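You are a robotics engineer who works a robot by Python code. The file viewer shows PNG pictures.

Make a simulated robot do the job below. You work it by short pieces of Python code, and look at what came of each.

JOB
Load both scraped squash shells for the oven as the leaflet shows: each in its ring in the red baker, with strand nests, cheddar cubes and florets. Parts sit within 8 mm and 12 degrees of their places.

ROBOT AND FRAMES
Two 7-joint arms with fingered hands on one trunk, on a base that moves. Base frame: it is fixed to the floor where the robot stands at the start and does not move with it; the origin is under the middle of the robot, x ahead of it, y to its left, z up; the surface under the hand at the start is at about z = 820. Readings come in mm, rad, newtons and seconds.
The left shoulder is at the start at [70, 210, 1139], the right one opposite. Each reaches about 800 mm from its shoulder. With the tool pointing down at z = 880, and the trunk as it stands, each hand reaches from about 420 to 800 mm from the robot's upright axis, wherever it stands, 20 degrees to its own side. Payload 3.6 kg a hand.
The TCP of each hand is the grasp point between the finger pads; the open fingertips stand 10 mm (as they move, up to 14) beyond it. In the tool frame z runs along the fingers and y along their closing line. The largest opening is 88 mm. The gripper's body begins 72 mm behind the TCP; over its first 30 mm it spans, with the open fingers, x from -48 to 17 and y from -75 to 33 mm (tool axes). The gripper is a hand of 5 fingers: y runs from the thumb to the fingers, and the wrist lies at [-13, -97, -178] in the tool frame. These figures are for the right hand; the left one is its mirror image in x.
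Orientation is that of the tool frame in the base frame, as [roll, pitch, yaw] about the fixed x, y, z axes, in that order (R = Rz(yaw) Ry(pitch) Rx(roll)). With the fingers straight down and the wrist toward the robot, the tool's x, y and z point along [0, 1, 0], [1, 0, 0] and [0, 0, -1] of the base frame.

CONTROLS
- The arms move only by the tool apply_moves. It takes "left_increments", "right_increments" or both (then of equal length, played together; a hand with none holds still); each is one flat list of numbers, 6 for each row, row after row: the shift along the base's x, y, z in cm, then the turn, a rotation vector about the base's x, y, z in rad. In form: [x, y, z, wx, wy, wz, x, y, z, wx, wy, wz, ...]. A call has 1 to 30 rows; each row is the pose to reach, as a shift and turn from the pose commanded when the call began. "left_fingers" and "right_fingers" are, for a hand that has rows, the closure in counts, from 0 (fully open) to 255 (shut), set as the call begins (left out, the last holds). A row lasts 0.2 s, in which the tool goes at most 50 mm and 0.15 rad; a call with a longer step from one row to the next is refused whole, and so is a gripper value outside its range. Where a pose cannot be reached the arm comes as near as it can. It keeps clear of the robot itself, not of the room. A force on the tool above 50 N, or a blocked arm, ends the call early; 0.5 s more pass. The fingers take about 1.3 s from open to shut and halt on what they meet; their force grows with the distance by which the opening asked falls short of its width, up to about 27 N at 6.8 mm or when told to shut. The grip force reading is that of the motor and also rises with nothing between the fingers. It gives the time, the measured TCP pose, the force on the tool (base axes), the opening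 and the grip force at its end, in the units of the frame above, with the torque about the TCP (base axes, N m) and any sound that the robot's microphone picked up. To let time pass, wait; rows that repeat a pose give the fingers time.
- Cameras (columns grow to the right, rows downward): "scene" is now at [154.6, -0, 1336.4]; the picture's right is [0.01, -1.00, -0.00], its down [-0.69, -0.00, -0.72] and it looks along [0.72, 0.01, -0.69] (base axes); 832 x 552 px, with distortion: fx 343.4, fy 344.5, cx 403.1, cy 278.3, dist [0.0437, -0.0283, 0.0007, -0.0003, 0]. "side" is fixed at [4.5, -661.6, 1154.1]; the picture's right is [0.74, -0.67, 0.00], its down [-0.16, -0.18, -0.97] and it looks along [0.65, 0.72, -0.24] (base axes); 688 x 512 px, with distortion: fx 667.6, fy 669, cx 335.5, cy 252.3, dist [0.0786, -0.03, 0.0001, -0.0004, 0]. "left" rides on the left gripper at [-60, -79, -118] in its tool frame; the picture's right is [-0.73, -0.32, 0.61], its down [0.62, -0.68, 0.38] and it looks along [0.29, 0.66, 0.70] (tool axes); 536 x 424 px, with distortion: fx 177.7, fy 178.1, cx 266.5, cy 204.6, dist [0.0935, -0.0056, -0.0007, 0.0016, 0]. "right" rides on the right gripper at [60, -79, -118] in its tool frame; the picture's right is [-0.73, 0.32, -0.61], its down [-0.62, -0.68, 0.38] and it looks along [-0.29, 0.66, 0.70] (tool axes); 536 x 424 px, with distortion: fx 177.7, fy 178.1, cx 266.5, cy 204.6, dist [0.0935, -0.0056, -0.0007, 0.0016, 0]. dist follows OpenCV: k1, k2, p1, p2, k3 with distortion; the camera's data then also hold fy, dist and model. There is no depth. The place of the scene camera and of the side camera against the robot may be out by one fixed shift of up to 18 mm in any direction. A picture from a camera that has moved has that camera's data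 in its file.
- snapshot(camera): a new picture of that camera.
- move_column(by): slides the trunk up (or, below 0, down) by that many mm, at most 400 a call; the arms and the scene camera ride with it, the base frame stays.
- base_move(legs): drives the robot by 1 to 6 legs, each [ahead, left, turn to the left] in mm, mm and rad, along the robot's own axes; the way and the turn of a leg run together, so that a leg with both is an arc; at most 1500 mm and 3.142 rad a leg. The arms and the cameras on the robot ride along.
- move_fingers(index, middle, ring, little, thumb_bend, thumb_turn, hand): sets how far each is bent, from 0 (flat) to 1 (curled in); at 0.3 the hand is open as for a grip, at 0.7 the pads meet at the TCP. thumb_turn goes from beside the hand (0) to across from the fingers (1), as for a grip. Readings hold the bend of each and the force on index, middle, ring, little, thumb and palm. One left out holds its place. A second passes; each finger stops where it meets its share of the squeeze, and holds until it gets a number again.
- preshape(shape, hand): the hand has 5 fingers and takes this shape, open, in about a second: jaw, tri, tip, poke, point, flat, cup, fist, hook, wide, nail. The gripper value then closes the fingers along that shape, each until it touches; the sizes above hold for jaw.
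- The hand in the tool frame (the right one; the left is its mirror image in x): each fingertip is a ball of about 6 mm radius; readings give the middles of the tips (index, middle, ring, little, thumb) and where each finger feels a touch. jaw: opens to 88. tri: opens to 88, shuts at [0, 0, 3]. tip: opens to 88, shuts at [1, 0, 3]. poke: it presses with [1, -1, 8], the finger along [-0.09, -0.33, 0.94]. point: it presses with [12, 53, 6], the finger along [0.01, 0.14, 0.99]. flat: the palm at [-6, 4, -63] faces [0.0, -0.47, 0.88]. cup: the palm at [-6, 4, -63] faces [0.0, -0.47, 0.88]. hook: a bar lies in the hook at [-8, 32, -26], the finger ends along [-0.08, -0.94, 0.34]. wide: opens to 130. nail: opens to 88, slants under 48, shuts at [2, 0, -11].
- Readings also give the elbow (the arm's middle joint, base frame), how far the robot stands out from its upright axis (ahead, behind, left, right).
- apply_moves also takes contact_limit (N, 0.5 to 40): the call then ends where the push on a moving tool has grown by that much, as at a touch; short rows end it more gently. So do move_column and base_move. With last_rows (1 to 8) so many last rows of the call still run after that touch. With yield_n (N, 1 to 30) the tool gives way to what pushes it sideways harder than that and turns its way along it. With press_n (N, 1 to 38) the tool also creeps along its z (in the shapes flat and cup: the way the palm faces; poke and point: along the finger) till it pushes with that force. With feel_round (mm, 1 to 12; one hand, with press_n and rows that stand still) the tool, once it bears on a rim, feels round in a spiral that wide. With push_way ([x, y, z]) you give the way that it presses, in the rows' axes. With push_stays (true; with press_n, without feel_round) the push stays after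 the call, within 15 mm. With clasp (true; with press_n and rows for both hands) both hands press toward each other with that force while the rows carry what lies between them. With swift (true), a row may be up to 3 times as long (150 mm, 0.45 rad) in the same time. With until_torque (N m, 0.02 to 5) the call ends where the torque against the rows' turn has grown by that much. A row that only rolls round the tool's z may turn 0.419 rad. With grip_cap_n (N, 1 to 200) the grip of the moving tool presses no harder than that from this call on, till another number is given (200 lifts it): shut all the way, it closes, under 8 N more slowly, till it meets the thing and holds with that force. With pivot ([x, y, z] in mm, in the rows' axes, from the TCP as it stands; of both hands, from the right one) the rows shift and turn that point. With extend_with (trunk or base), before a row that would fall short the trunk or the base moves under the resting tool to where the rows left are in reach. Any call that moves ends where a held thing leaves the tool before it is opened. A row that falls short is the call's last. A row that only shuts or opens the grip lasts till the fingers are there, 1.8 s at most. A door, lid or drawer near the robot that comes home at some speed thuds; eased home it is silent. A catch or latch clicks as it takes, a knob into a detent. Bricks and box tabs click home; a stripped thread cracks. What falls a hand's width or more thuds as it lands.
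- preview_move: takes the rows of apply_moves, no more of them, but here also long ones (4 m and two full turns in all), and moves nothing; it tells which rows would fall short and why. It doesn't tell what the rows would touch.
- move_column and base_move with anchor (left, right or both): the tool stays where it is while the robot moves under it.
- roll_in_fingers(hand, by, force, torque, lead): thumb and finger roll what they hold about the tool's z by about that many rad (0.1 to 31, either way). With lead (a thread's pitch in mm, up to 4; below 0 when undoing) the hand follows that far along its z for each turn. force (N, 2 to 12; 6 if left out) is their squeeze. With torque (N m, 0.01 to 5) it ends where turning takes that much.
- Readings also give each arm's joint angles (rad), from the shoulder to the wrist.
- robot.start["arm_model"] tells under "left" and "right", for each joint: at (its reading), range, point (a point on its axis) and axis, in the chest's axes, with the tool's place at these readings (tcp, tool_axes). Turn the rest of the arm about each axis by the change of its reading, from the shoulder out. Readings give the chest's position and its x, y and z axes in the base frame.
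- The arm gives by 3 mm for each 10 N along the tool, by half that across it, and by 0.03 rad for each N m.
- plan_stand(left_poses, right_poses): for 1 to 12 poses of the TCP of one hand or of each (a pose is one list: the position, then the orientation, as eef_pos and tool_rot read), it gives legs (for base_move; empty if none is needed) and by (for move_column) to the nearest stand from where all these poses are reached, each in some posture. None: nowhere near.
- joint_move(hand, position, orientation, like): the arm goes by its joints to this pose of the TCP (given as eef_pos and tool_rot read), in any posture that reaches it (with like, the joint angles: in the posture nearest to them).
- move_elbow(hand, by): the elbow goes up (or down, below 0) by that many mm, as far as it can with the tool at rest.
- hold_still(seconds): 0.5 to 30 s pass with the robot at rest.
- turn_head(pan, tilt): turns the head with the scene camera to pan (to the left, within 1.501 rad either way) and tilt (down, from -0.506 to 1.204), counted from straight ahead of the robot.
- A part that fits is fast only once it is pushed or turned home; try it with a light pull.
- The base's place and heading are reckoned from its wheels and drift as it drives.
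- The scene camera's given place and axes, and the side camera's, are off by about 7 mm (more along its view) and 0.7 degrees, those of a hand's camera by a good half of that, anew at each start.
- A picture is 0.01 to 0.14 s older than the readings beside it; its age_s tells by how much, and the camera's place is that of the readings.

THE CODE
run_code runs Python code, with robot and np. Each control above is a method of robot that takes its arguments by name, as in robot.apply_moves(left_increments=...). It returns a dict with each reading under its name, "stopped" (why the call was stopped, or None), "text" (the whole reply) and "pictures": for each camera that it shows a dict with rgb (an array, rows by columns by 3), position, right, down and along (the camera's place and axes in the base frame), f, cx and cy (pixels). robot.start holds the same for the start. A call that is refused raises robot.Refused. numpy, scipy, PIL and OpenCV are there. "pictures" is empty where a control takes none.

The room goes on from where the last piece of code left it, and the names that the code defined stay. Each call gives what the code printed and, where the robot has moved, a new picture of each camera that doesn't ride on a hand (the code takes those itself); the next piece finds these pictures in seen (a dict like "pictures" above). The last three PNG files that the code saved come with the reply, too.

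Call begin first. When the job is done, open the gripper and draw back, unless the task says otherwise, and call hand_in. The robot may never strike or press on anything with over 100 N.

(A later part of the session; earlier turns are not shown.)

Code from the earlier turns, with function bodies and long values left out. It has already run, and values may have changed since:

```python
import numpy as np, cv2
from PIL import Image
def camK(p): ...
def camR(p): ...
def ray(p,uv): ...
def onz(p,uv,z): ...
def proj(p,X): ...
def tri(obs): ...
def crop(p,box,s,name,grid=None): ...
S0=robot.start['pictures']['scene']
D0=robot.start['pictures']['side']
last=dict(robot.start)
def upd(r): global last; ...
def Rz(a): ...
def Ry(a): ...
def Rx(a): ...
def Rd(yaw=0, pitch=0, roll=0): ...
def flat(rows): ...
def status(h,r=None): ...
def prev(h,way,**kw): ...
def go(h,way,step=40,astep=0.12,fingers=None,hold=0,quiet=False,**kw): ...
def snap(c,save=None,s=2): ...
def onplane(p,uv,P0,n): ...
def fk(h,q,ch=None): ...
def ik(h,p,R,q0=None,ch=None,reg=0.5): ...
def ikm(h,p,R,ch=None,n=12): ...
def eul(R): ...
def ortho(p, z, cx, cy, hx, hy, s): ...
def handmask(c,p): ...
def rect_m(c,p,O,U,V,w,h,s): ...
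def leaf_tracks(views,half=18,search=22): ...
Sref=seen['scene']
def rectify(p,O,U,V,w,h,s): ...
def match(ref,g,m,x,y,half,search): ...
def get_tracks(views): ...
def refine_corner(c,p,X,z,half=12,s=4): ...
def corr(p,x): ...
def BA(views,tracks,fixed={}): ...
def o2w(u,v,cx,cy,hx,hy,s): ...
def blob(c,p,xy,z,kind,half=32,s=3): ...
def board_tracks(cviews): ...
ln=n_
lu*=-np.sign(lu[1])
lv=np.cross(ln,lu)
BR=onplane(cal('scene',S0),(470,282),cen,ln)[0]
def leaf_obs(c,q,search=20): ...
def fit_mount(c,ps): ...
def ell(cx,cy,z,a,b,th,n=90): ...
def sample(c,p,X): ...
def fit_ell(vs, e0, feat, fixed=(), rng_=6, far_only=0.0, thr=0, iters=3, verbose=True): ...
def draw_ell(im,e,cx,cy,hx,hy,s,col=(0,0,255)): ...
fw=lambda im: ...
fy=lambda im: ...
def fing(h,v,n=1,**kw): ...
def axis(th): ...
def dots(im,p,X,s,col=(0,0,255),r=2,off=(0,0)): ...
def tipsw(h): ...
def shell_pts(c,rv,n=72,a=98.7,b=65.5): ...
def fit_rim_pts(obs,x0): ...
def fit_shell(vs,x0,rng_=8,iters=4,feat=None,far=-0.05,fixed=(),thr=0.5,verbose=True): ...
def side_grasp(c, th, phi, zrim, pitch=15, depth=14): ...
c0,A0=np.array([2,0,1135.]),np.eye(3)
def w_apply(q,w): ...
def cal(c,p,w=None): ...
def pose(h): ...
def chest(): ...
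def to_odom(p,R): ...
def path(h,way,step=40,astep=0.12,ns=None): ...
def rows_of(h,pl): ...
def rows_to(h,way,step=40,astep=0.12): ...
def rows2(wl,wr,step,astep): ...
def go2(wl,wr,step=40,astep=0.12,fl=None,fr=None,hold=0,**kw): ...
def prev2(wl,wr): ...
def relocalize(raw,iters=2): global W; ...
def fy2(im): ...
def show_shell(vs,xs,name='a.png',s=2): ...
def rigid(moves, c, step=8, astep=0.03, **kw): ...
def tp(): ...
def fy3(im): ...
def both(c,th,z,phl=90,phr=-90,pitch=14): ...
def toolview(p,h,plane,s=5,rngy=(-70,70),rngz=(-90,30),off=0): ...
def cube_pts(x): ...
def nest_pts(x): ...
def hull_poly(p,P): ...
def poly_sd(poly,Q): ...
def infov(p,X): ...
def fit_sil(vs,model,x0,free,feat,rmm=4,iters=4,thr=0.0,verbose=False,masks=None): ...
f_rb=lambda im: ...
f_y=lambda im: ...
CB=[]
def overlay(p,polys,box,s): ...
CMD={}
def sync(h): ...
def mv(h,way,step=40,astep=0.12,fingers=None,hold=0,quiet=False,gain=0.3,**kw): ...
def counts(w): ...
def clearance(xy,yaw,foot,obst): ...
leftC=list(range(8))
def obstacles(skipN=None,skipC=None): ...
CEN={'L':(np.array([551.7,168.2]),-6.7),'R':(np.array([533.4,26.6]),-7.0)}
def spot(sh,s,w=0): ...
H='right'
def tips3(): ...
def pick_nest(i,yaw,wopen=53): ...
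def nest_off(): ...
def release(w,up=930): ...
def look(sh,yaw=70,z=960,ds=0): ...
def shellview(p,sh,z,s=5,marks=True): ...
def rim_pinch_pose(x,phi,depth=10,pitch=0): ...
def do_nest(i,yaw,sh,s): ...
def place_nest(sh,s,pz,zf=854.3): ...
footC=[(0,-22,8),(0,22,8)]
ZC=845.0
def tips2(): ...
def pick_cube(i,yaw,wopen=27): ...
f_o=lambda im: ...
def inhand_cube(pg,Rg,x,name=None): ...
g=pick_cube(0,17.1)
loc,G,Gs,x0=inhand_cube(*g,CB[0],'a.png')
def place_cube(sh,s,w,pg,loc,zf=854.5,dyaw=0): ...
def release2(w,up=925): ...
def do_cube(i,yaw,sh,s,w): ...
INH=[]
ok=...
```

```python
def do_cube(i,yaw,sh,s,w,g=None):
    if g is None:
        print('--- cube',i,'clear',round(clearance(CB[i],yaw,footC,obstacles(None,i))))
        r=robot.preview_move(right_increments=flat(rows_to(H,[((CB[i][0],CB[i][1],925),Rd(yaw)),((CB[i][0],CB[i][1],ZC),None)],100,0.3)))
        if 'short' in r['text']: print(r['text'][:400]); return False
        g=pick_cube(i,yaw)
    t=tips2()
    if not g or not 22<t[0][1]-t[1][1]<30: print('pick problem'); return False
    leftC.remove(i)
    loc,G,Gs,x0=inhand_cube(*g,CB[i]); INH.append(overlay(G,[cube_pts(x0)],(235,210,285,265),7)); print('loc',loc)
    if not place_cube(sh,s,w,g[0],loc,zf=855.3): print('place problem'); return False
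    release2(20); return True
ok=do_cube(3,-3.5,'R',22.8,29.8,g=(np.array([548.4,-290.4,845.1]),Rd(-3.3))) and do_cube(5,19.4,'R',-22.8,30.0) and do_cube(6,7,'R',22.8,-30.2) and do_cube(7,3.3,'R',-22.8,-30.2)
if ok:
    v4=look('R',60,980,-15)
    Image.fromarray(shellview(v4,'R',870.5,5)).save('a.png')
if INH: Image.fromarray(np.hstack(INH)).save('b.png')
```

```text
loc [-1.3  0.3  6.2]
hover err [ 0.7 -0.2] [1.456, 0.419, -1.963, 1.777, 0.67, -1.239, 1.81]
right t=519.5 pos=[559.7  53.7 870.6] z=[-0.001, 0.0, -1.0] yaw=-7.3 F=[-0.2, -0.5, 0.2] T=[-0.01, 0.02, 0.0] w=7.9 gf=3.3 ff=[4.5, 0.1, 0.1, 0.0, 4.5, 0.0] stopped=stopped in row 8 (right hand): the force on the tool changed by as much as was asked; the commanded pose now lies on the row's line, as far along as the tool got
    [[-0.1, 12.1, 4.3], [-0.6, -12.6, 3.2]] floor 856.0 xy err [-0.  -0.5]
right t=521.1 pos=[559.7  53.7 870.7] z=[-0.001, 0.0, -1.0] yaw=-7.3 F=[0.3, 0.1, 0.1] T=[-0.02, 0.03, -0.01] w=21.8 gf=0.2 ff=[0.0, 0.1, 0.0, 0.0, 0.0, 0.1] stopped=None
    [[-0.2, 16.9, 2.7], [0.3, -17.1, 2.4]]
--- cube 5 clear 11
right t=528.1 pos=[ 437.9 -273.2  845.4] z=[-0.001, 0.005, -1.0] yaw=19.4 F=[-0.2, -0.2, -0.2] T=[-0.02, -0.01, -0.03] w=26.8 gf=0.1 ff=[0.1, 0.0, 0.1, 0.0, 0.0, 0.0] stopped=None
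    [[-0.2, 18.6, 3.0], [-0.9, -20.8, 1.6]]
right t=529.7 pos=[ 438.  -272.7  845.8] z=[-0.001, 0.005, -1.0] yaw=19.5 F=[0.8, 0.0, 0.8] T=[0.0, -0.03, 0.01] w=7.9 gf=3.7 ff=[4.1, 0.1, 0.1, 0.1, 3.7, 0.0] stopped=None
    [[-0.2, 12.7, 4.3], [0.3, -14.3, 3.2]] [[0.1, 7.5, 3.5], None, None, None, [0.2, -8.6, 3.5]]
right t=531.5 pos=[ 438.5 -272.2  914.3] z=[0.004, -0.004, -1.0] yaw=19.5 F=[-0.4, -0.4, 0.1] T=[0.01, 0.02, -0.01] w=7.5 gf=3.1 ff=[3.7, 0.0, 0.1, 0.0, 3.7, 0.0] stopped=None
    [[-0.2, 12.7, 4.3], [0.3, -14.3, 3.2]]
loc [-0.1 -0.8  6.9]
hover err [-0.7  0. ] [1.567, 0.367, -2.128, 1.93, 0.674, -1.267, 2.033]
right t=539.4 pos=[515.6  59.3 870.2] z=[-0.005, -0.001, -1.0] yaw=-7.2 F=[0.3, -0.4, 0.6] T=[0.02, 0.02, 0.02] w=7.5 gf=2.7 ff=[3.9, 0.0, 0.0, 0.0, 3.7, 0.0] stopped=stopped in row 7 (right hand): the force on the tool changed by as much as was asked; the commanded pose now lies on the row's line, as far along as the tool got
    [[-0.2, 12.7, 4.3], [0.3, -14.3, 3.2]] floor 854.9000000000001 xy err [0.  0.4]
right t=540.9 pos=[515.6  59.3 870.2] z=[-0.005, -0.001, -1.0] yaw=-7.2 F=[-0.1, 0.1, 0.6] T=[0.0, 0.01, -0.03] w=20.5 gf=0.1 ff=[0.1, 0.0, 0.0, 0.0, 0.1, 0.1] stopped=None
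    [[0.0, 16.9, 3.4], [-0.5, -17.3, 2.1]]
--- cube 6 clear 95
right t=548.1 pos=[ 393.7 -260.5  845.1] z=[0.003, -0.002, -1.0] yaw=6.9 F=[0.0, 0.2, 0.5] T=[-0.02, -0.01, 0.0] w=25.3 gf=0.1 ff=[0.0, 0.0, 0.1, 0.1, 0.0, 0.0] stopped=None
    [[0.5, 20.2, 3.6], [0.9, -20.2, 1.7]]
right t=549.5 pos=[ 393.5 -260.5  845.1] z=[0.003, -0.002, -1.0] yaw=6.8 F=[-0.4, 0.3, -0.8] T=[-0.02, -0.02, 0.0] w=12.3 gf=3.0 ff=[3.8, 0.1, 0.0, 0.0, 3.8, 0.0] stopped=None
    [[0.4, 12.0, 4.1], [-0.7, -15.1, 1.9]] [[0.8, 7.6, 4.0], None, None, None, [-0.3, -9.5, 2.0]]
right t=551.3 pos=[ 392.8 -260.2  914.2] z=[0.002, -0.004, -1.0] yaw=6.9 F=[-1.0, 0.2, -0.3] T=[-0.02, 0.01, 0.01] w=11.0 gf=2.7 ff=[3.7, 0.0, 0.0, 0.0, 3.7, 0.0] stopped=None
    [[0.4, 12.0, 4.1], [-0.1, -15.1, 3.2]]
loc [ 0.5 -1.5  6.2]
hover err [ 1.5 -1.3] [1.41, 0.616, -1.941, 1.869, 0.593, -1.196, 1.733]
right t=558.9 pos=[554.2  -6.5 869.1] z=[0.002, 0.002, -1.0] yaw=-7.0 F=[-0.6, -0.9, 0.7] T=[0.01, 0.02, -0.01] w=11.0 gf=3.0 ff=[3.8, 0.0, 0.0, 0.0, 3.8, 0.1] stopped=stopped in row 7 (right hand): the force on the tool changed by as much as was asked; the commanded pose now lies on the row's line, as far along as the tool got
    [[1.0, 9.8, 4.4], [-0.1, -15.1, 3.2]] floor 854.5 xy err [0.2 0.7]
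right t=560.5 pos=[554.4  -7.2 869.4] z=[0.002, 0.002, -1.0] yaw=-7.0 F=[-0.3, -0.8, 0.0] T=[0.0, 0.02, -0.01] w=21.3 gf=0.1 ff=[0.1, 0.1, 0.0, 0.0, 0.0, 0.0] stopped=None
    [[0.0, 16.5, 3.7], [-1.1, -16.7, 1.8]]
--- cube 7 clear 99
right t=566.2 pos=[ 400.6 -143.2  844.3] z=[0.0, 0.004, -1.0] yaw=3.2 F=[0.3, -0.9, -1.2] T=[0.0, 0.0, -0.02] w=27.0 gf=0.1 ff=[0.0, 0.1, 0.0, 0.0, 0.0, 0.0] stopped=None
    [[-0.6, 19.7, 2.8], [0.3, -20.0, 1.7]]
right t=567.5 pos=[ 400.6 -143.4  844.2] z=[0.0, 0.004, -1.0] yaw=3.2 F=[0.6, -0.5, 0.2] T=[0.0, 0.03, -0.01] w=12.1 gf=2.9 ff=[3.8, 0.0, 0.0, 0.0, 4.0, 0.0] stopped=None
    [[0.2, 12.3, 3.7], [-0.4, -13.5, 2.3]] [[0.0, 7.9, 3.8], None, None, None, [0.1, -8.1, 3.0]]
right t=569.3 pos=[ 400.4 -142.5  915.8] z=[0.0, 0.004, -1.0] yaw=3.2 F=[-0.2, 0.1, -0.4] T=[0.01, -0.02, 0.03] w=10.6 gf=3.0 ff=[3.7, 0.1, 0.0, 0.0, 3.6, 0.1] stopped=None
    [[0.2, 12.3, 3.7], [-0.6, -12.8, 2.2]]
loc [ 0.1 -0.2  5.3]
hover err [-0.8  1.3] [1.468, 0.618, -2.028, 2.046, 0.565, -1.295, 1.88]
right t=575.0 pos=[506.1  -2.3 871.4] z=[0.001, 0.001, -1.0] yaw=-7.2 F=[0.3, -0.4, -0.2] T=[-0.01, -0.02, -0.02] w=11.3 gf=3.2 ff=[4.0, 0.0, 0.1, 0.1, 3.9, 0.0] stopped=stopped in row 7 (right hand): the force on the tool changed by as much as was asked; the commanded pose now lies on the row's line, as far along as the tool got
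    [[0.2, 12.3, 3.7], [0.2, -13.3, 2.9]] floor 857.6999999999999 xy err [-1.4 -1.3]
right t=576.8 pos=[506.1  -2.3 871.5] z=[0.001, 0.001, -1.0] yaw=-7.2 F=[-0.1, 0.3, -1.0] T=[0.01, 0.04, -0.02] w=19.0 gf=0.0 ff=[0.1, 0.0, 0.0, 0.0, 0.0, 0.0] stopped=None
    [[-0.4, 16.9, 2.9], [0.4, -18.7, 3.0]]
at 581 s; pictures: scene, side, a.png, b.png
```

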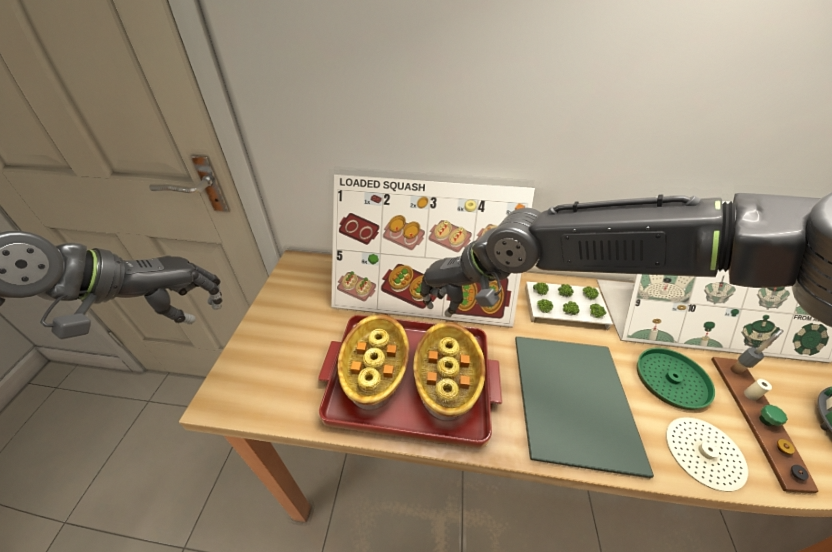

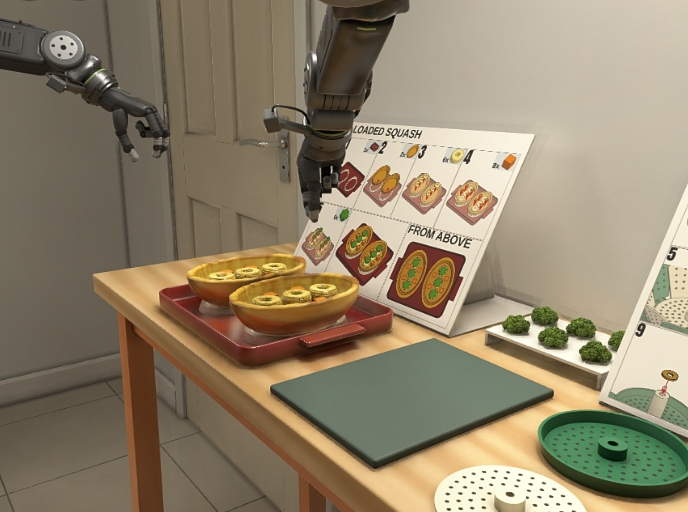

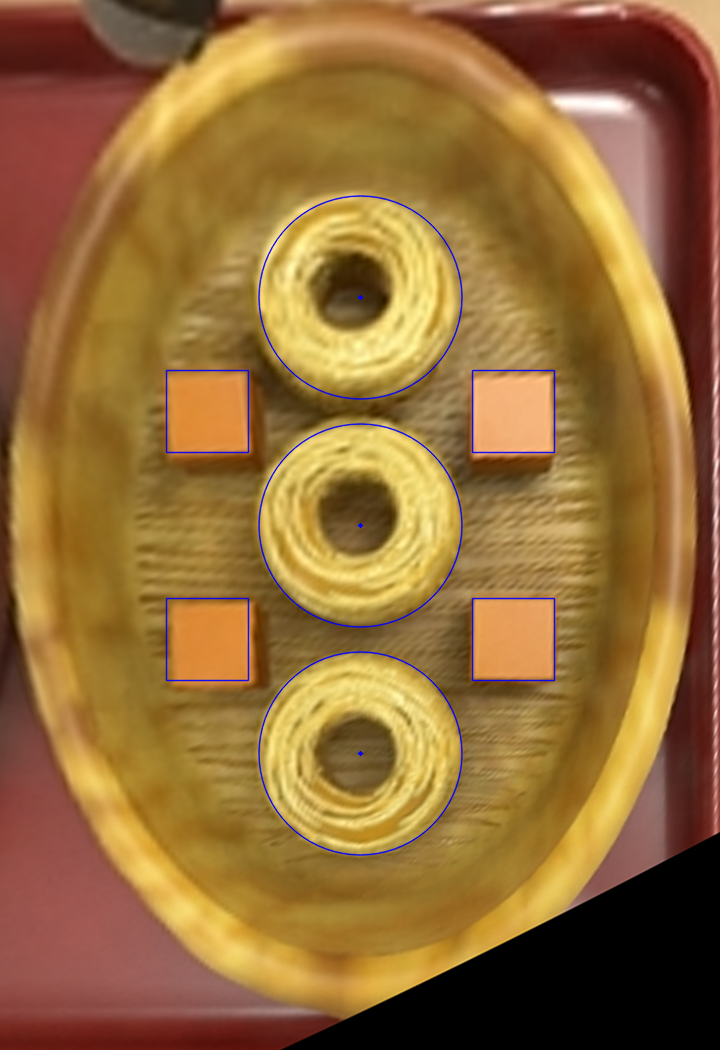

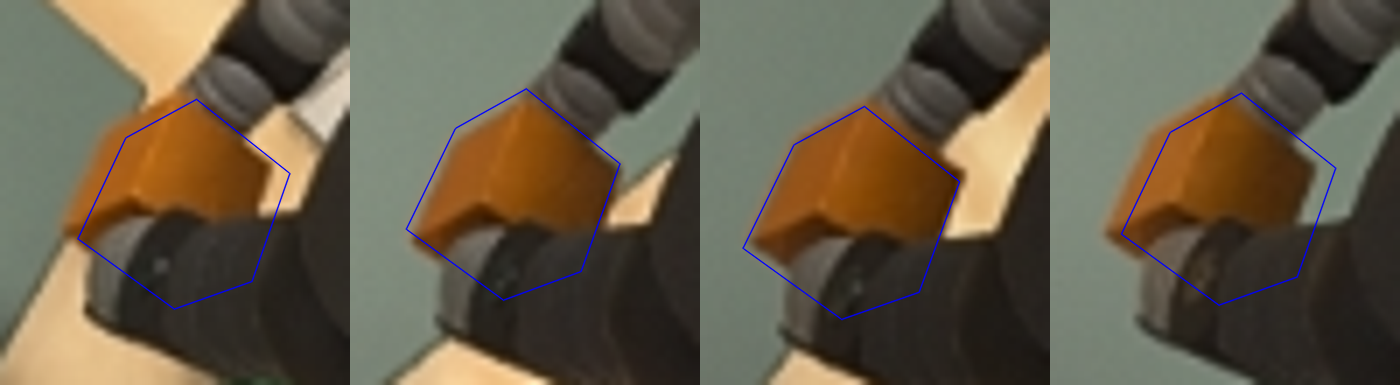

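```python
FV=[]
for p,R in [((640,-200,980),Rd(20,20)),((740,-290,960),Rd(10,15)),((690,-300,950),Rd(35,20))]:
    r=robot.preview_move(right_increments=flat(rows_to(H,[(p,R)],100,0.3)))
    if 'short' in r['text']: print(p,r['text'][:300]); continue
    mv(H,[(p,R)],step=35,hold=2,fingers=0); FV.append(('right',cal('right',snap('right'))))
FV.append(('side',cal('side',D0))); FV.append(('scene',cal('scene',S0,np.zeros(3))))
t=[ortho(p,858,735,-265,75,110,3) for c,p in FV[:3]+FV[4:]]
Image.fromarray(np.vstack([np.hstack(t[:2]),np.hstack(t[2:4])])).save('a.png')
crop(D0,(475,290,635,400),7,'b.png',10)
```

```text
right t=584.4 pos=[ 641.3 -199.   979.5] z=[0.324, 0.118, -0.939] yaw=20.0 F=[-0.2, -0.8, -0.2] T=[-0.01, 0.02, 0.04] w=79.8 gf=0.0 ff=[0.1, 0.0, 0.0, 0.0, 0.1, 0.0] stopped=None
right t=586.0 pos=[ 738.7 -291.   959.4] z=[0.255, 0.046, -0.966] yaw=9.8 F=[-0.3, -1.1, 0.6] T=[-0.01, 0.02, 0.0] w=79.8 gf=0.0 ff=[0.0, 0.0, 0.0, 0.0, 0.1, 0.0] stopped=None
right t=587.5 pos=[ 690.2 -299.3  949.2] z=[0.281, 0.194, -0.94] yaw=34.9 F=[-0.8, 0.2, 0.8] T=[-0.01, 0.03, 0.02] w=79.8 gf=0.0 ff=[0.2, 0.1, 0.0, 0.0, 0.0, 0.0] stopped=None
at 588 s; pictures: scene, side, a.png, b.png
```

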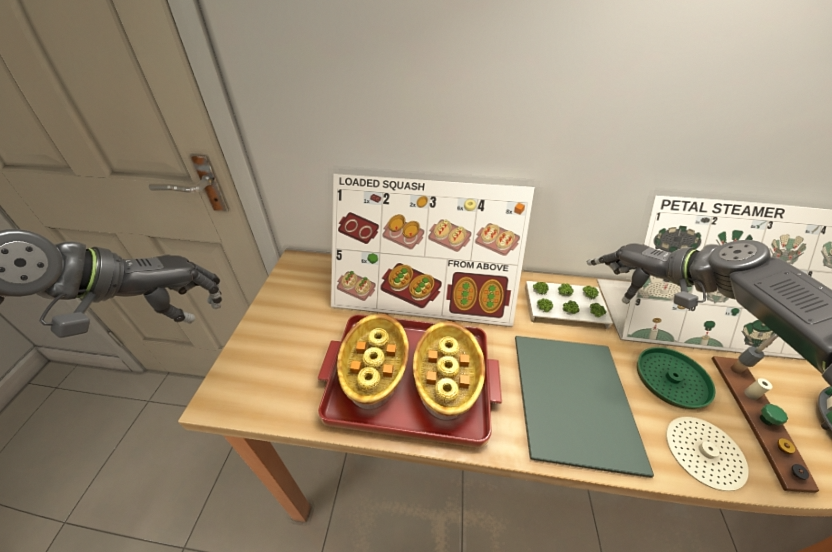

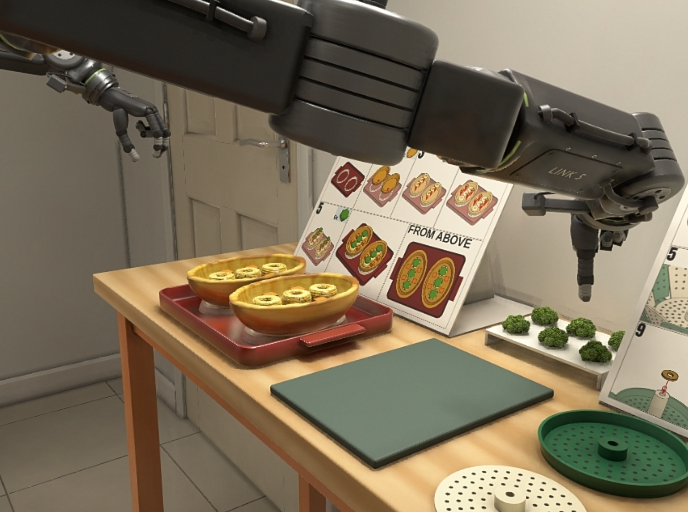

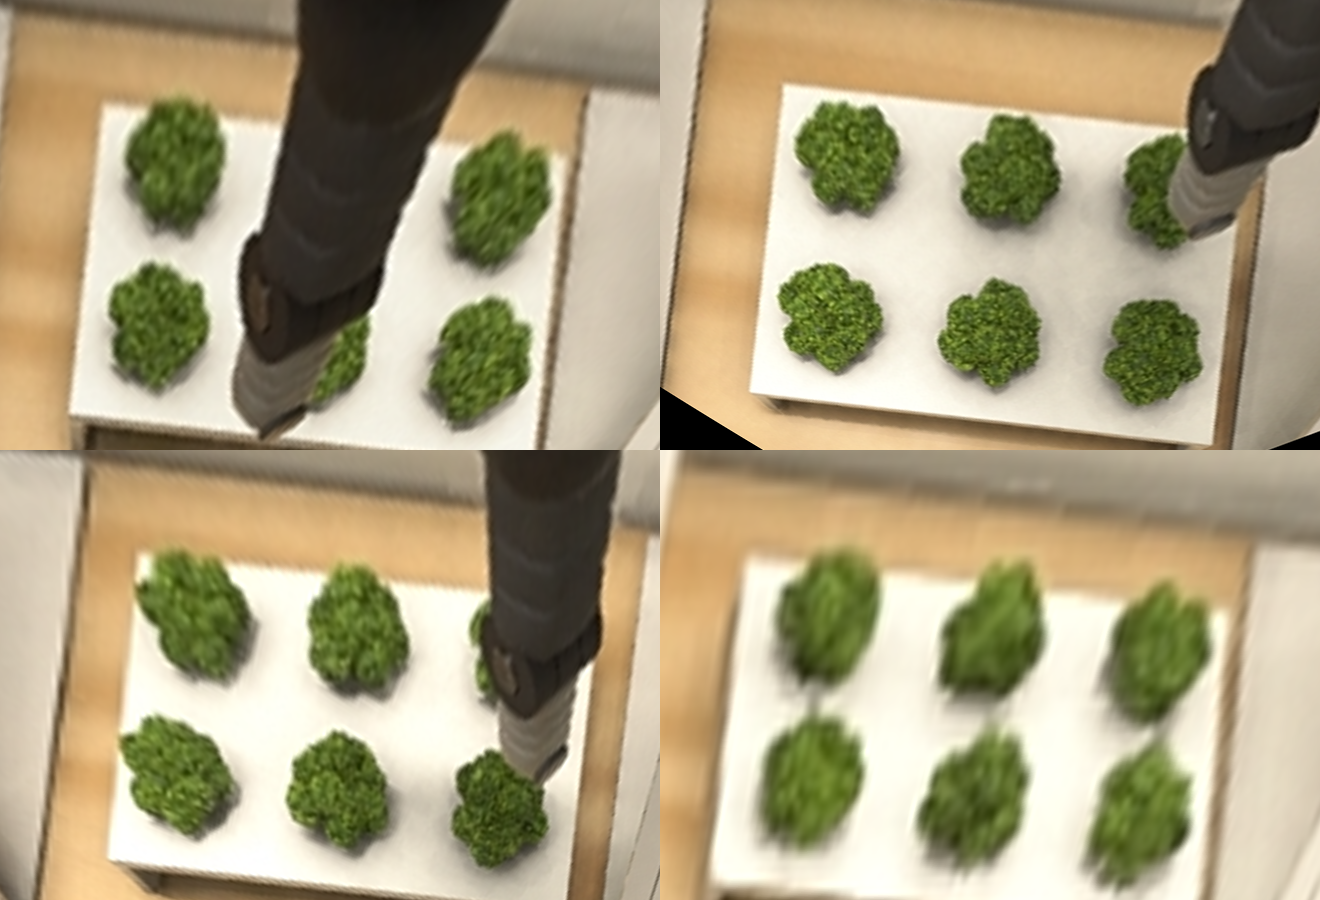

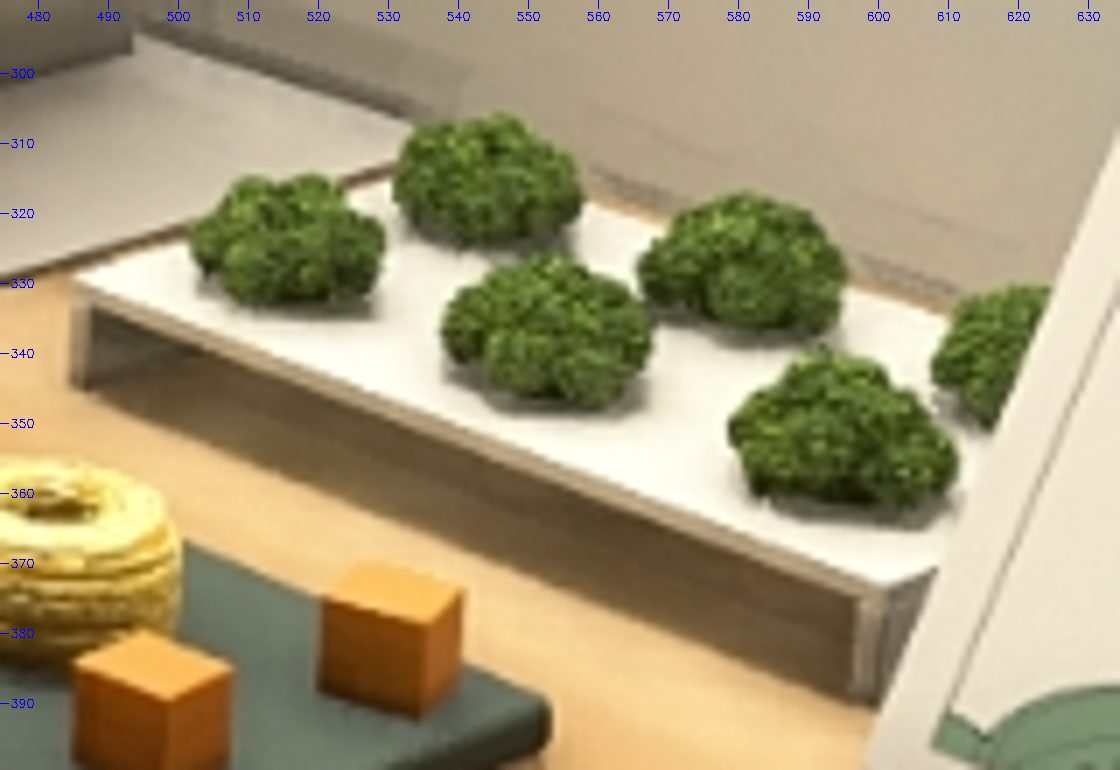

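```python
def o2w3(u,v,z=858): return np.r_[o2w(u,v,735,-265,75,110,3),z]
cs={'FL':[(0,70,415),(1,752-660,393),(2,109,860-450)],'BL':[(0,104,103),(1,783-660,86),(2,138,553-450)],'FR':[(1,1212-660,444)]}
side_uv={'FL':(475+72/7-.5,290+278/7-.5),'FR':(475+884/7-.5,290+585/7-.5)}
RC={}
for k,l in cs.items():
    ob=[(FV[i][1],proj(FV[i][1],o2w3(u,v))[0]) for i,u,v in l]
    if k in side_uv: ob.append((FV[3][1],side_uv[k]))
    RC[k],e=tri(ob); print(k,RC[k],np.round(e,1))
def flo_pts(x): # x,y,zc,r,h(above centre)
    t=np.linspace(0,2*np.pi,24,endpoint=False); out=[]
    for a in np.radians([-60,-30,0,25,50,75]):
        out.append(np.c_[x[0]+x[3]*np.cos(a)*np.cos(t),x[1]+x[3]*np.cos(a)*np.sin(t),np.full(24,x[2]+np.sin(a)*(x[4] if a>0 else 6))])
    return np.vstack(out)
f_g=lambda im: -im[...,2]-0.5*im[...,0]+0.5*im[...,1]
FL_=[]
for u,v in [(170,317),(330,335),(492,352),(187,155),(350,171),(512,190)]:
    c=onz(FV[1][1],proj(FV[1][1],o2w3(u,v)),850)[0]
    x,med=fit_sil(FV[:4],flo_pts,[c[0],c[1],848,17,13],(0,1,2,3,4),f_g,thr=8,verbose=True); FL_.append(x)
Image.fromarray(overlay(FV[3][1],[flo_pts(x) for x in FL_],(475,290,635,400),6)).save('a.png')
tests=[('f',(FL_[i][0],FL_[i][1],z),Rd(y)) for i,y in[(0,15),(2,10),(3,15),(5,10)] for z in(853,930)]+[('Lfar',(598,163,890),Rd(70)),('Lnear',(507,173,890),Rd(70)),('Lnear',(507,173,940),Rd(70)),('Rnear',(488,32,890),Rd(70)),('Rnear',(488,32,940),Rd(70))]
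for bx,by,byaw,dz in [(35,100,0,90),(90,20,0,60),(100,-20,0,60),(100,30,-7,60)]:
    ch=(c0+[bx,by,dz],Rz(byaw)); o=[]
    for n,p,R in tests:
        yaw=np.degrees(np.arctan2(R[1,1],R[0,1]))
        q0=[1.3,0.6,-1.6,1.2,0.8,-0.9,0.8] if yaw<30 else [1.4,0.4,-1.7,1.5,1.7,-0.8,-0.3]
        q,e,m=ik('right',np.array(p,float),R,q0,ch); o.append(f'{n}:{e:.0f}/{m:.2f}')
    print(bx,by,byaw,dz,' '.join(o))
```

```text
FL [ 684.4 -179.1  841.2] [1.1 1.  0.2 0.4]
BL [ 794.8 -190.9  842.4] [0.8 0.9 0.1]
FR [ 664.9 -345.6  842.5] [0.5 0.5]
[ 708.6 -209.6  844.5   17.9   19.6] [33, 47, 48, 47] 0.69
[ 703.2 -265.7  844.3   17.8   19.7] [47, 48, 47] 0.64
[ 697.1 -321.6  843.8   17.3   19.6] [48, 44, 37, 47] 0.74
[ 764.7 -216.4  844.9   17.9   18.2] [26, 48, 48, 46] 0.54
[ 758.1 -272.   844.9   17.7   19.3] [47, 48, 48] 0.42
[ 749.8 -326.9  845.3   15.2   19.4] [37, 15, 27] 0.41
35 100 0 90 f:0/0.75 f:0/0.62 f:0/0.57 f:0/0.59 f:16/0.16 f:0/0.29 f:31/0.16 f:13/0.16 Lfar:0/0.63 Lnear:0/0.70 Lnear:0/0.65 Rnear:0/0.62 Rnear:0/0.55
90 20 0 60 f:0/0.71 f:0/0.55 f:0/0.79 f:0/0.61 f:0/0.72 f:0/0.56 f:0/0.73 f:0/0.58 Lfar:0/0.50 Lnear:0/0.53 Lnear:0/0.50 Rnear:0/0.45 Rnear:0/0.38
100 -20 0 60 f:0/0.65 f:0/0.50 f:0/0.75 f:0/0.58 f:0/0.70 f:0/0.54 f:0/0.75 f:0/0.58 Lfar:0/0.39 Lnear:0/0.44 Lnear:0/0.44 Rnear:0/0.48 Rnear:0/0.42
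100 30 -7 60 f:0/0.70 f:0/0.54 f:0/0.75 f:0/0.59 f:0/0.69 f:0/0.55 f:0/0.69 f:0/0.55 Lfar:0/0.37 Lnear:0/0.45 Lnear:0/0.46 Rnear:0/0.50 Rnear:0/0.44
at 588 s; pictures: a.png
```

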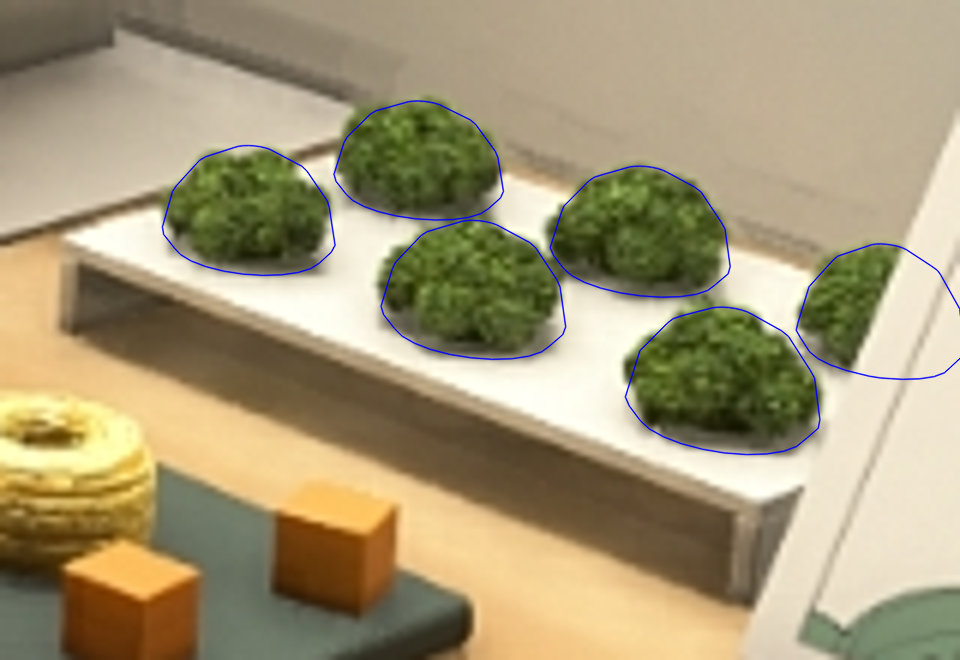

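```python
mv(H,[((580,-150,1000),Rd(25,10))],step=35)
r=upd(robot.base_move(legs=[[50,-70,0]])); print(last['robot x, y, heading'],last['chest position'],r['stopped'])
r=upd(robot.move_column(by=-30)); status('left'); status('right'); sync(H)
raw=[(c,snap(c)) for c in('left','right','scene')]
for p,R in [((600,-20,980),Rd(25,5)),((640,-170,970),Rd(20,10))]:
    mv(H,[(p,R)],step=35,hold=2,quiet=True); raw.append(('right',snap('right')))
relocalize(raw); sync(H)
FV2=[]
for p,R in [((740,-290,950),Rd(10,15)),((770,-310,950),Rd(0,8)),((740,-270,950),Rd(35,0))]:
    mv(H,[(p,R)],step=35,hold=2); FV2.append(('right',cal('right',snap('right'))))
print(last['right_joint angles'])
f_g=lambda im: 200*(im[...,1]-im[...,2])/(im[...,1]+im[...,2]+20)
for i,x in enumerate(FL_):
    x=x.copy(); x[2]=849.5; x[3]=17; x[4]=14
    FL_[i],med=fit_sil(FV2+FV[1:3],flo_pts,x,(0,1,3),f_g,thr=8,verbose=True)
t=[ortho(p,850,730,-268,70,100,3.5) for c,p in FV2+FV[1:2]]
for im in t:
    for x in FL_: cv2.circle(im,(int((-168-x[1])*3.5),int((800-x[0])*3.5)),int(17*3.5),(0,0,255),1)
Image.fromarray(np.vstack([np.hstack(t[:2]),np.hstack(t[2:4])])).save('a.png')
```

```text
right t=591.4 pos=[ 580.8 -150.1 1000.8] z=[0.161, 0.067, -0.985] yaw=24.9 F=[0.9, 0.0, -0.2] T=[-0.01, -0.01, 0.01] w=79.8 gf=0.1 ff=[0.1, 0.0, 0.0, 0.0, 0.0, 0.0] stopped=None
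[84.0, 34.2, 0.006] [84.7, 33.5, 1243.1] None
left t=594.5 pos=[ 571.9  345.8 1009.3] z=[0.119, -0.124, -0.985] yaw=-44.8 F=[-0.3, 0.6, -0.1] T=[-0.04, 0.0, -0.03] w=23.4 gf=0.0 ff=[0.1, 0.0, 0.0, 0.1, 0.1, 0.0] stopped=None
right t=594.5 pos=[ 629.5 -220.7  970.5] z=[0.161, 0.07, -0.984] yaw=25.1 F=[-0.1, 0.4, -0.7] T=[-0.01, -0.01, -0.03] w=79.8 gf=0.0 ff=[0.0, 0.0, 0.1, 0.0, 0.1, 0.0] stopped=None
W [1.92, -0.63, -0.18] [59, 53, 86, 56, 54] rms 0.09 shift at baker [ 2.2 -2.4  0. ]
W [1.96, -0.64, -0.18] [59, 53, 86, 56, 54] rms 0.09 shift at baker [ 2.3 -2.4  0. ]
[[ 0.5 -0.6 -0.1  0.3  0.9  0.3]
 [-0.5 -0.  -0.5  0.   0.  -0.1]
 [-0.2  0.2  0.3 -0.  -0.2  0.1]
 [ 0.9 -0.6  0.2  0.3  0.8 -0.2]
 [-0.5  0.4  0.7 -0.1 -0.6 -0.4]]
right t=603.4 pos=[ 740.3 -291.3  949.3] z=[0.25, 0.041, -0.968] yaw=10.0 F=[-0.4, 0.1, -0.9] T=[-0.03, -0.04, 0.02] w=79.8 gf=0.0 ff=[0.0, 0.1, 0.1, 0.0, 0.1, 0.0] stopped=None
right t=604.5 pos=[ 768.7 -310.6  951. ] z=[0.134, 0.001, -0.991] yaw=0.2 F=[-0.3, 0.1, -0.5] T=[0.0, 0.01, 0.0] w=79.8 gf=0.0 ff=[0.1, 0.0, 0.1, 0.0, 0.0, 0.1] stopped=None
right t=606.7 pos=[ 739.2 -269.8  949.9] z=[0.001, 0.002, -1.0] yaw=35.1 F=[-0.2, -0.8, -0.2] T=[0.01, 0.03, 0.01] w=79.8 gf=0.0 ff=[0.1, 0.0, 0.0, 0.0, 0.0, 0.1] stopped=None
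[1.428, 0.84, -1.602, 1.105, 1.833, -0.803, -0.476]
[ 708.5 -209.3  849.5   16.3   14. ] [43, 38, 46, 46, 47] 0.92
[ 702.5 -266.2  849.5   15.7   14. ] [46, 41, 43, 45, 46] 1.04
[ 696.7 -320.7  849.5   16.1   14. ] [43, 44, 46, 42, 33] 0.9
[ 763.5 -216.3  849.5   16.5   14. ] [46, 44, 48, 45, 48] 0.87
[ 758.1 -272.   849.5   16.1   14. ] [46, 44, 38, 46, 47] 0.74
[ 752.6 -326.8  849.5   16.3   14. ] [9, 31, 15] 1.05
at 607 s; pictures: scene, side, a.png
```

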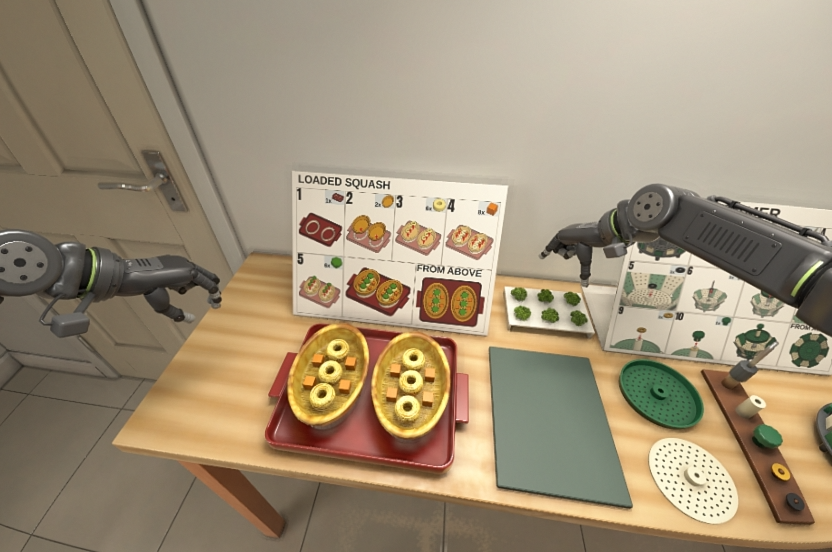

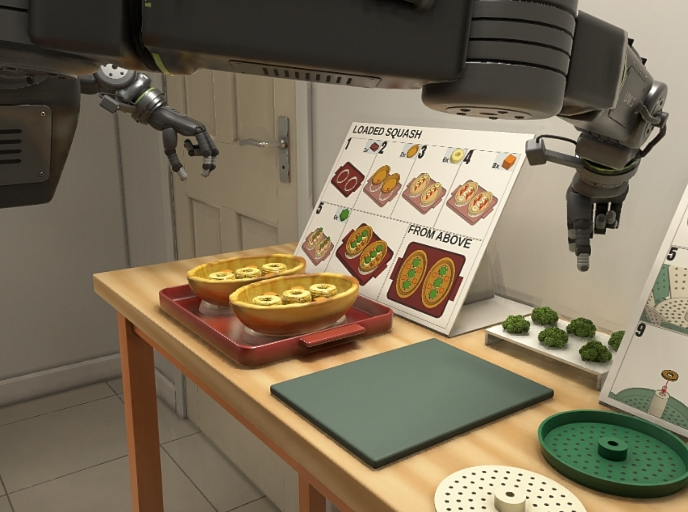

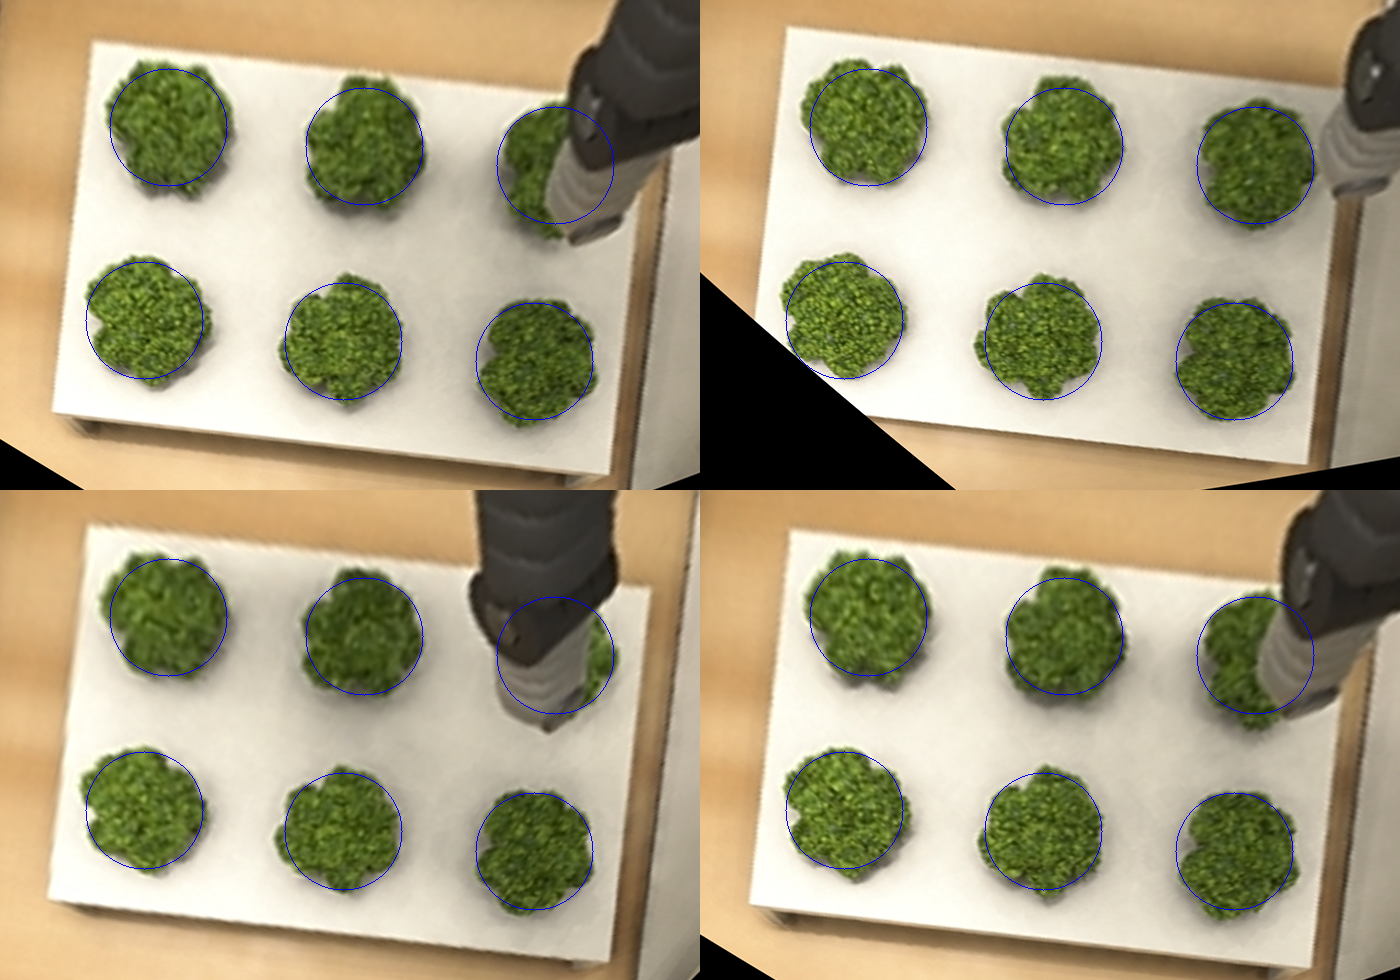

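```python
FP=np.array([(708.6,-209.5),(702.6,-265.4),(696.7,-321.0),(764.2,-215.8),(758.2,-271.6),(752.4,-327.1)])
mv(H,[((600,-170,980),Rd(35,0))],step=35,quiet=True)
HV={}; HOLE={}
for sh in 'RL':
    HV[sh]=[('right',look(sh,yaw,970,ds)) for yaw,ds in[(60,-25),(75,25),(40,-10)]]
    for s in(45.6,0,-45.6):
        c=spot(sh,s); e=fit_ell(HV[sh],[c[0],c[1],872,7,7,0],lambda im:-im[...,1],fixed=(2,5),rng_=3.5,far_only=-1,thr=0.5,verbose=False)
        HOLE[sh,s]=e[:2]; print(sh,s,e[:5],'off',e[:2]-c)
Image.fromarray(np.hstack([shellview(HV['L'][0][1],'L',873,4),shellview(HV['R'][0][1],'R',873,4)])).save('a.png')
```

```text
R 45.6 [578.5  21.8 872.    7.9   8.2] off [-0.4  1.3]
R 0 [534.4  25.9 872.    8.4   8.1] off [ 0.8 -0.3]
R -45.6 [487.   32.3 872.    8.4   8.2] off [-1.3  0.4]
L 45.6 [598.4 161.9 872.    8.    8.1] off [ 0.2 -0.8]
L 0 [552.2 168.1 872.    8.3   8.4] off [-0.6  0.3]
L -45.6 [507.1 173.7 872.    8.4   8.2] off [-0.4  0.8]
at 622 s; pictures: scene, side, a.png
```

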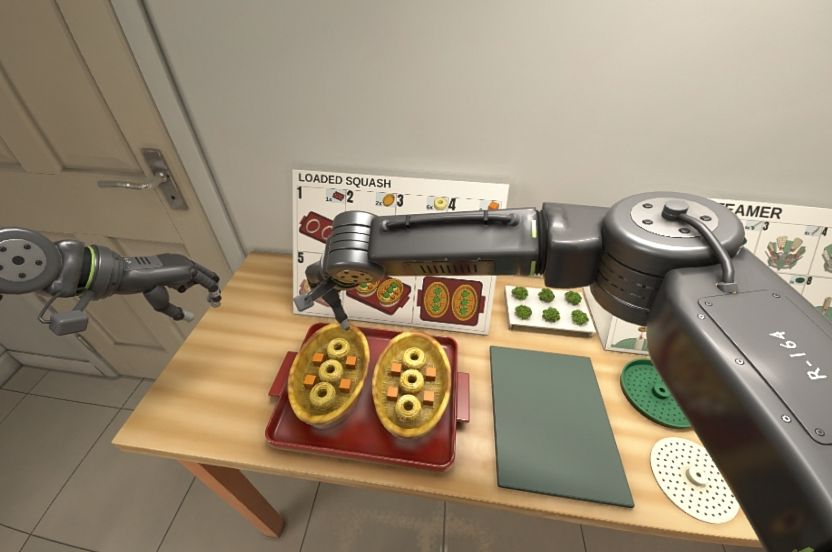

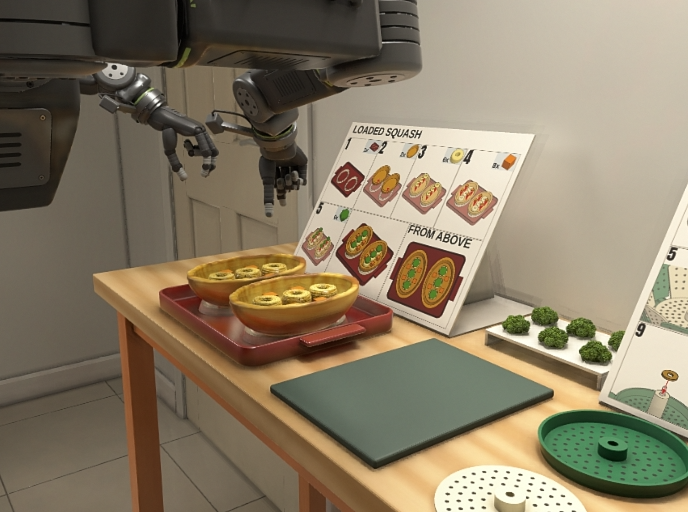

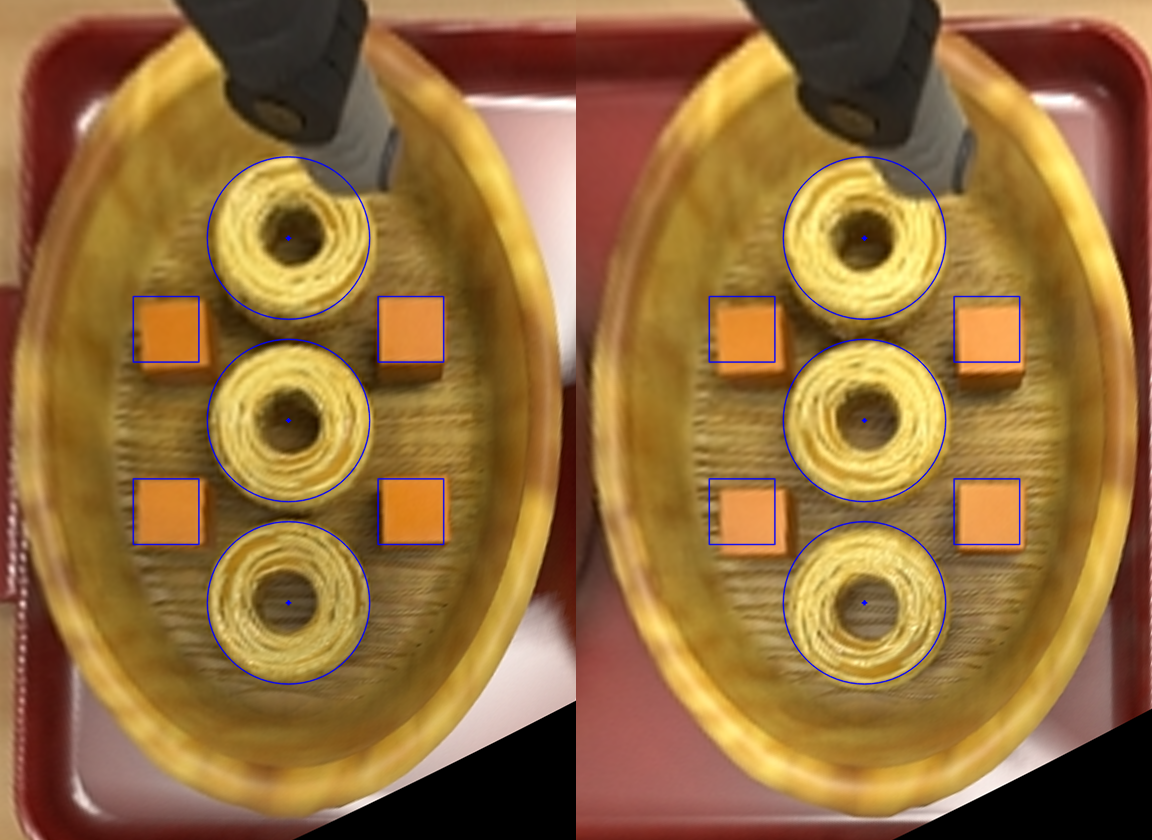

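```python
s0=cal('scene',S0,np.zeros(3)); sR=cal('scene',Sref,np.zeros(3))
e0=onz(sR,(582,293),825)[0]; 
e1=onplane(sR,(614,135),e0,ln)[0]; print('steamer leaflet left edge',e0,e1)
def hand_clear(P,R):
    # rough spheres along the hand
    S=[((0,-32,0),9),((0,-42,-40),13),((0,-35,-70),18),((-15,35,-40),30),((-15,10,-75),35),((-13,-40,-100),38),((-13,-70,-140),42),((-13,-97,-178),55),((60,-79,-118),22)]
    out=[]
    for a,b,sgn in[(e0,e1,1),(BR,BR+lv*301,-1)]:
        m=999
        for c,r in S:
            X=P+R@np.array(c,float); d=X-a; uu=(d@lu)*sgn; vv=d@lv; nn=d@ln
            dist=np.linalg.norm([min(uu,0),max(vv-301,0),nn]); m=min(m,dist-r)
        out.append(round(m))
    return out
for i in range(6): print(i,[(y,hand_clear(np.r_[FP[i],854],Rd(y)),hand_clear(np.r_[FP[i],930],Rd(y))) for y in(-7,15,35)])
upd(robot.preshape(shape='tri',hand=H)); sync(H)
ZF=853.5
def pick_flo(i,yaw,wopen=45):
    x=FP[i]; R=Rd(yaw)
    mv(H,[((600,-200,945),R,40),((x[0],x[1],935),R,35),((x[0],x[1],885),R,20)],fingers=counts(wopen),hold=1,quiet=True,grip_cap_n=4)
    r=mv(H,[((x[0],x[1],ZF+6),R)],step=5,contact_limit=2.0,quiet=True)
    if r['stopped']: status(H); return False
    r=mv(H,[((x[0],x[1],ZF),R)],step=2,contact_limit=2.0); print('   ',tips3())
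    if r['stopped'] and pose(H)[0][2]>ZF+2: return False
    mv(H,[(None,None)],fingers=255,hold=2,grip_cap_n=4); print('   ',tips3(),last.get('right_touch'))
    pg,Rg=pose(H); p=CMD[H][0]
    mv(H,[(p+[0,0,26],R,3),((p[0],p[1],935),R,15)],hold=1); print('   ',tips3())
    return pg,Rg
g=pick_flo(0,35)
G=cal('right',snap('right')); Gs=cal('side',snap('side')); p,R=pose(H)
u,v=proj(Gs,p)[0].astype(int); crop(Gs,(u-50,v-50,u+50,v+45),8,'b.png',10); crop(G,(200,180,320,300),6,'a.png',10)
```

```text
steamer leaflet left edge [ 635.  -355.8  825. ] [ 782.9 -373.1 1082.6]
0 [(-7, [104, 48], [108, 53]), (15, [97, 44], [112, 39]), (35, [81, 38], [101, 26])]
1 [(-7, [48, 95], [53, 109]), (15, [45, 100], [57, 95]), (35, [32, 90], [57, 82])]
2 [(-7, [-7, 132], [-2, 159]), (15, [-1, 156], [7, 151]), (35, [-4, 143], [11, 138])]
3 [(-7, [104, 28], [106, 48]), (15, [79, 54], [94, 44]), (35, [47, 56], [73, 39])]
4 [(-7, [48, 58], [50, 86]), (15, [30, 95], [41, 100]), (35, [7, 105], [29, 93])]
5 [(-7, [-8, 107], [-3, 125]), (15, [-21, 144], [-2, 155]), (35, [-22, 158], [-14, 145])]
right t=633.1 pos=[ 710.  -209.8  853.8] z=[-0.002, 0.001, -1.0] yaw=35.1 F=[1.2, -0.1, -0.7] T=[0.0, 0.02, -0.01] w=46.3 gf=0.1 ff=[0.0, 0.0, 0.0, 0.1, 0.1, 0.1] stopped=None
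    [[6.8, 28.4, 3.0], [-7.3, 29.5, 2.2], [0.6, -30.4, 3.7]]
right t=634.9 pos=[ 710.3 -209.6  853.9] z=[-0.001, 0.0, -1.0] yaw=35.1 F=[0.7, -0.3, 0.4] T=[-0.02, 0.03, 0.0] w=29.8 gf=3.5 ff=[2.2, 2.1, 0.0, 0.0, 4.2, 0.0] stopped=None
    [[6.9, 20.1, 2.6], [-8.3, 21.5, 2.8], [0.4, -22.7, 2.9]] [[5.3, 17.2, 3.6], [-6.7, 17.3, 4.3], None, None, [1.1, -18.3, 4.5]]
right t=638.1 pos=[ 708.6 -210.1  933.7] z=[-0.001, 0.0, -1.0] yaw=35.1 F=[-0.3, 0.0, 0.0] T=[0.0, 0.0, 0.02] w=29.6 gf=4.6 ff=[1.9, 2.0, 0.1, 0.1, 3.8, 0.0] stopped=None
    [[6.9, 20.1, 2.6], [-8.1, 19.7, 2.8], [0.4, -22.7, 2.9]]
at 638 s; pictures: scene, side, b.png, a.png
```

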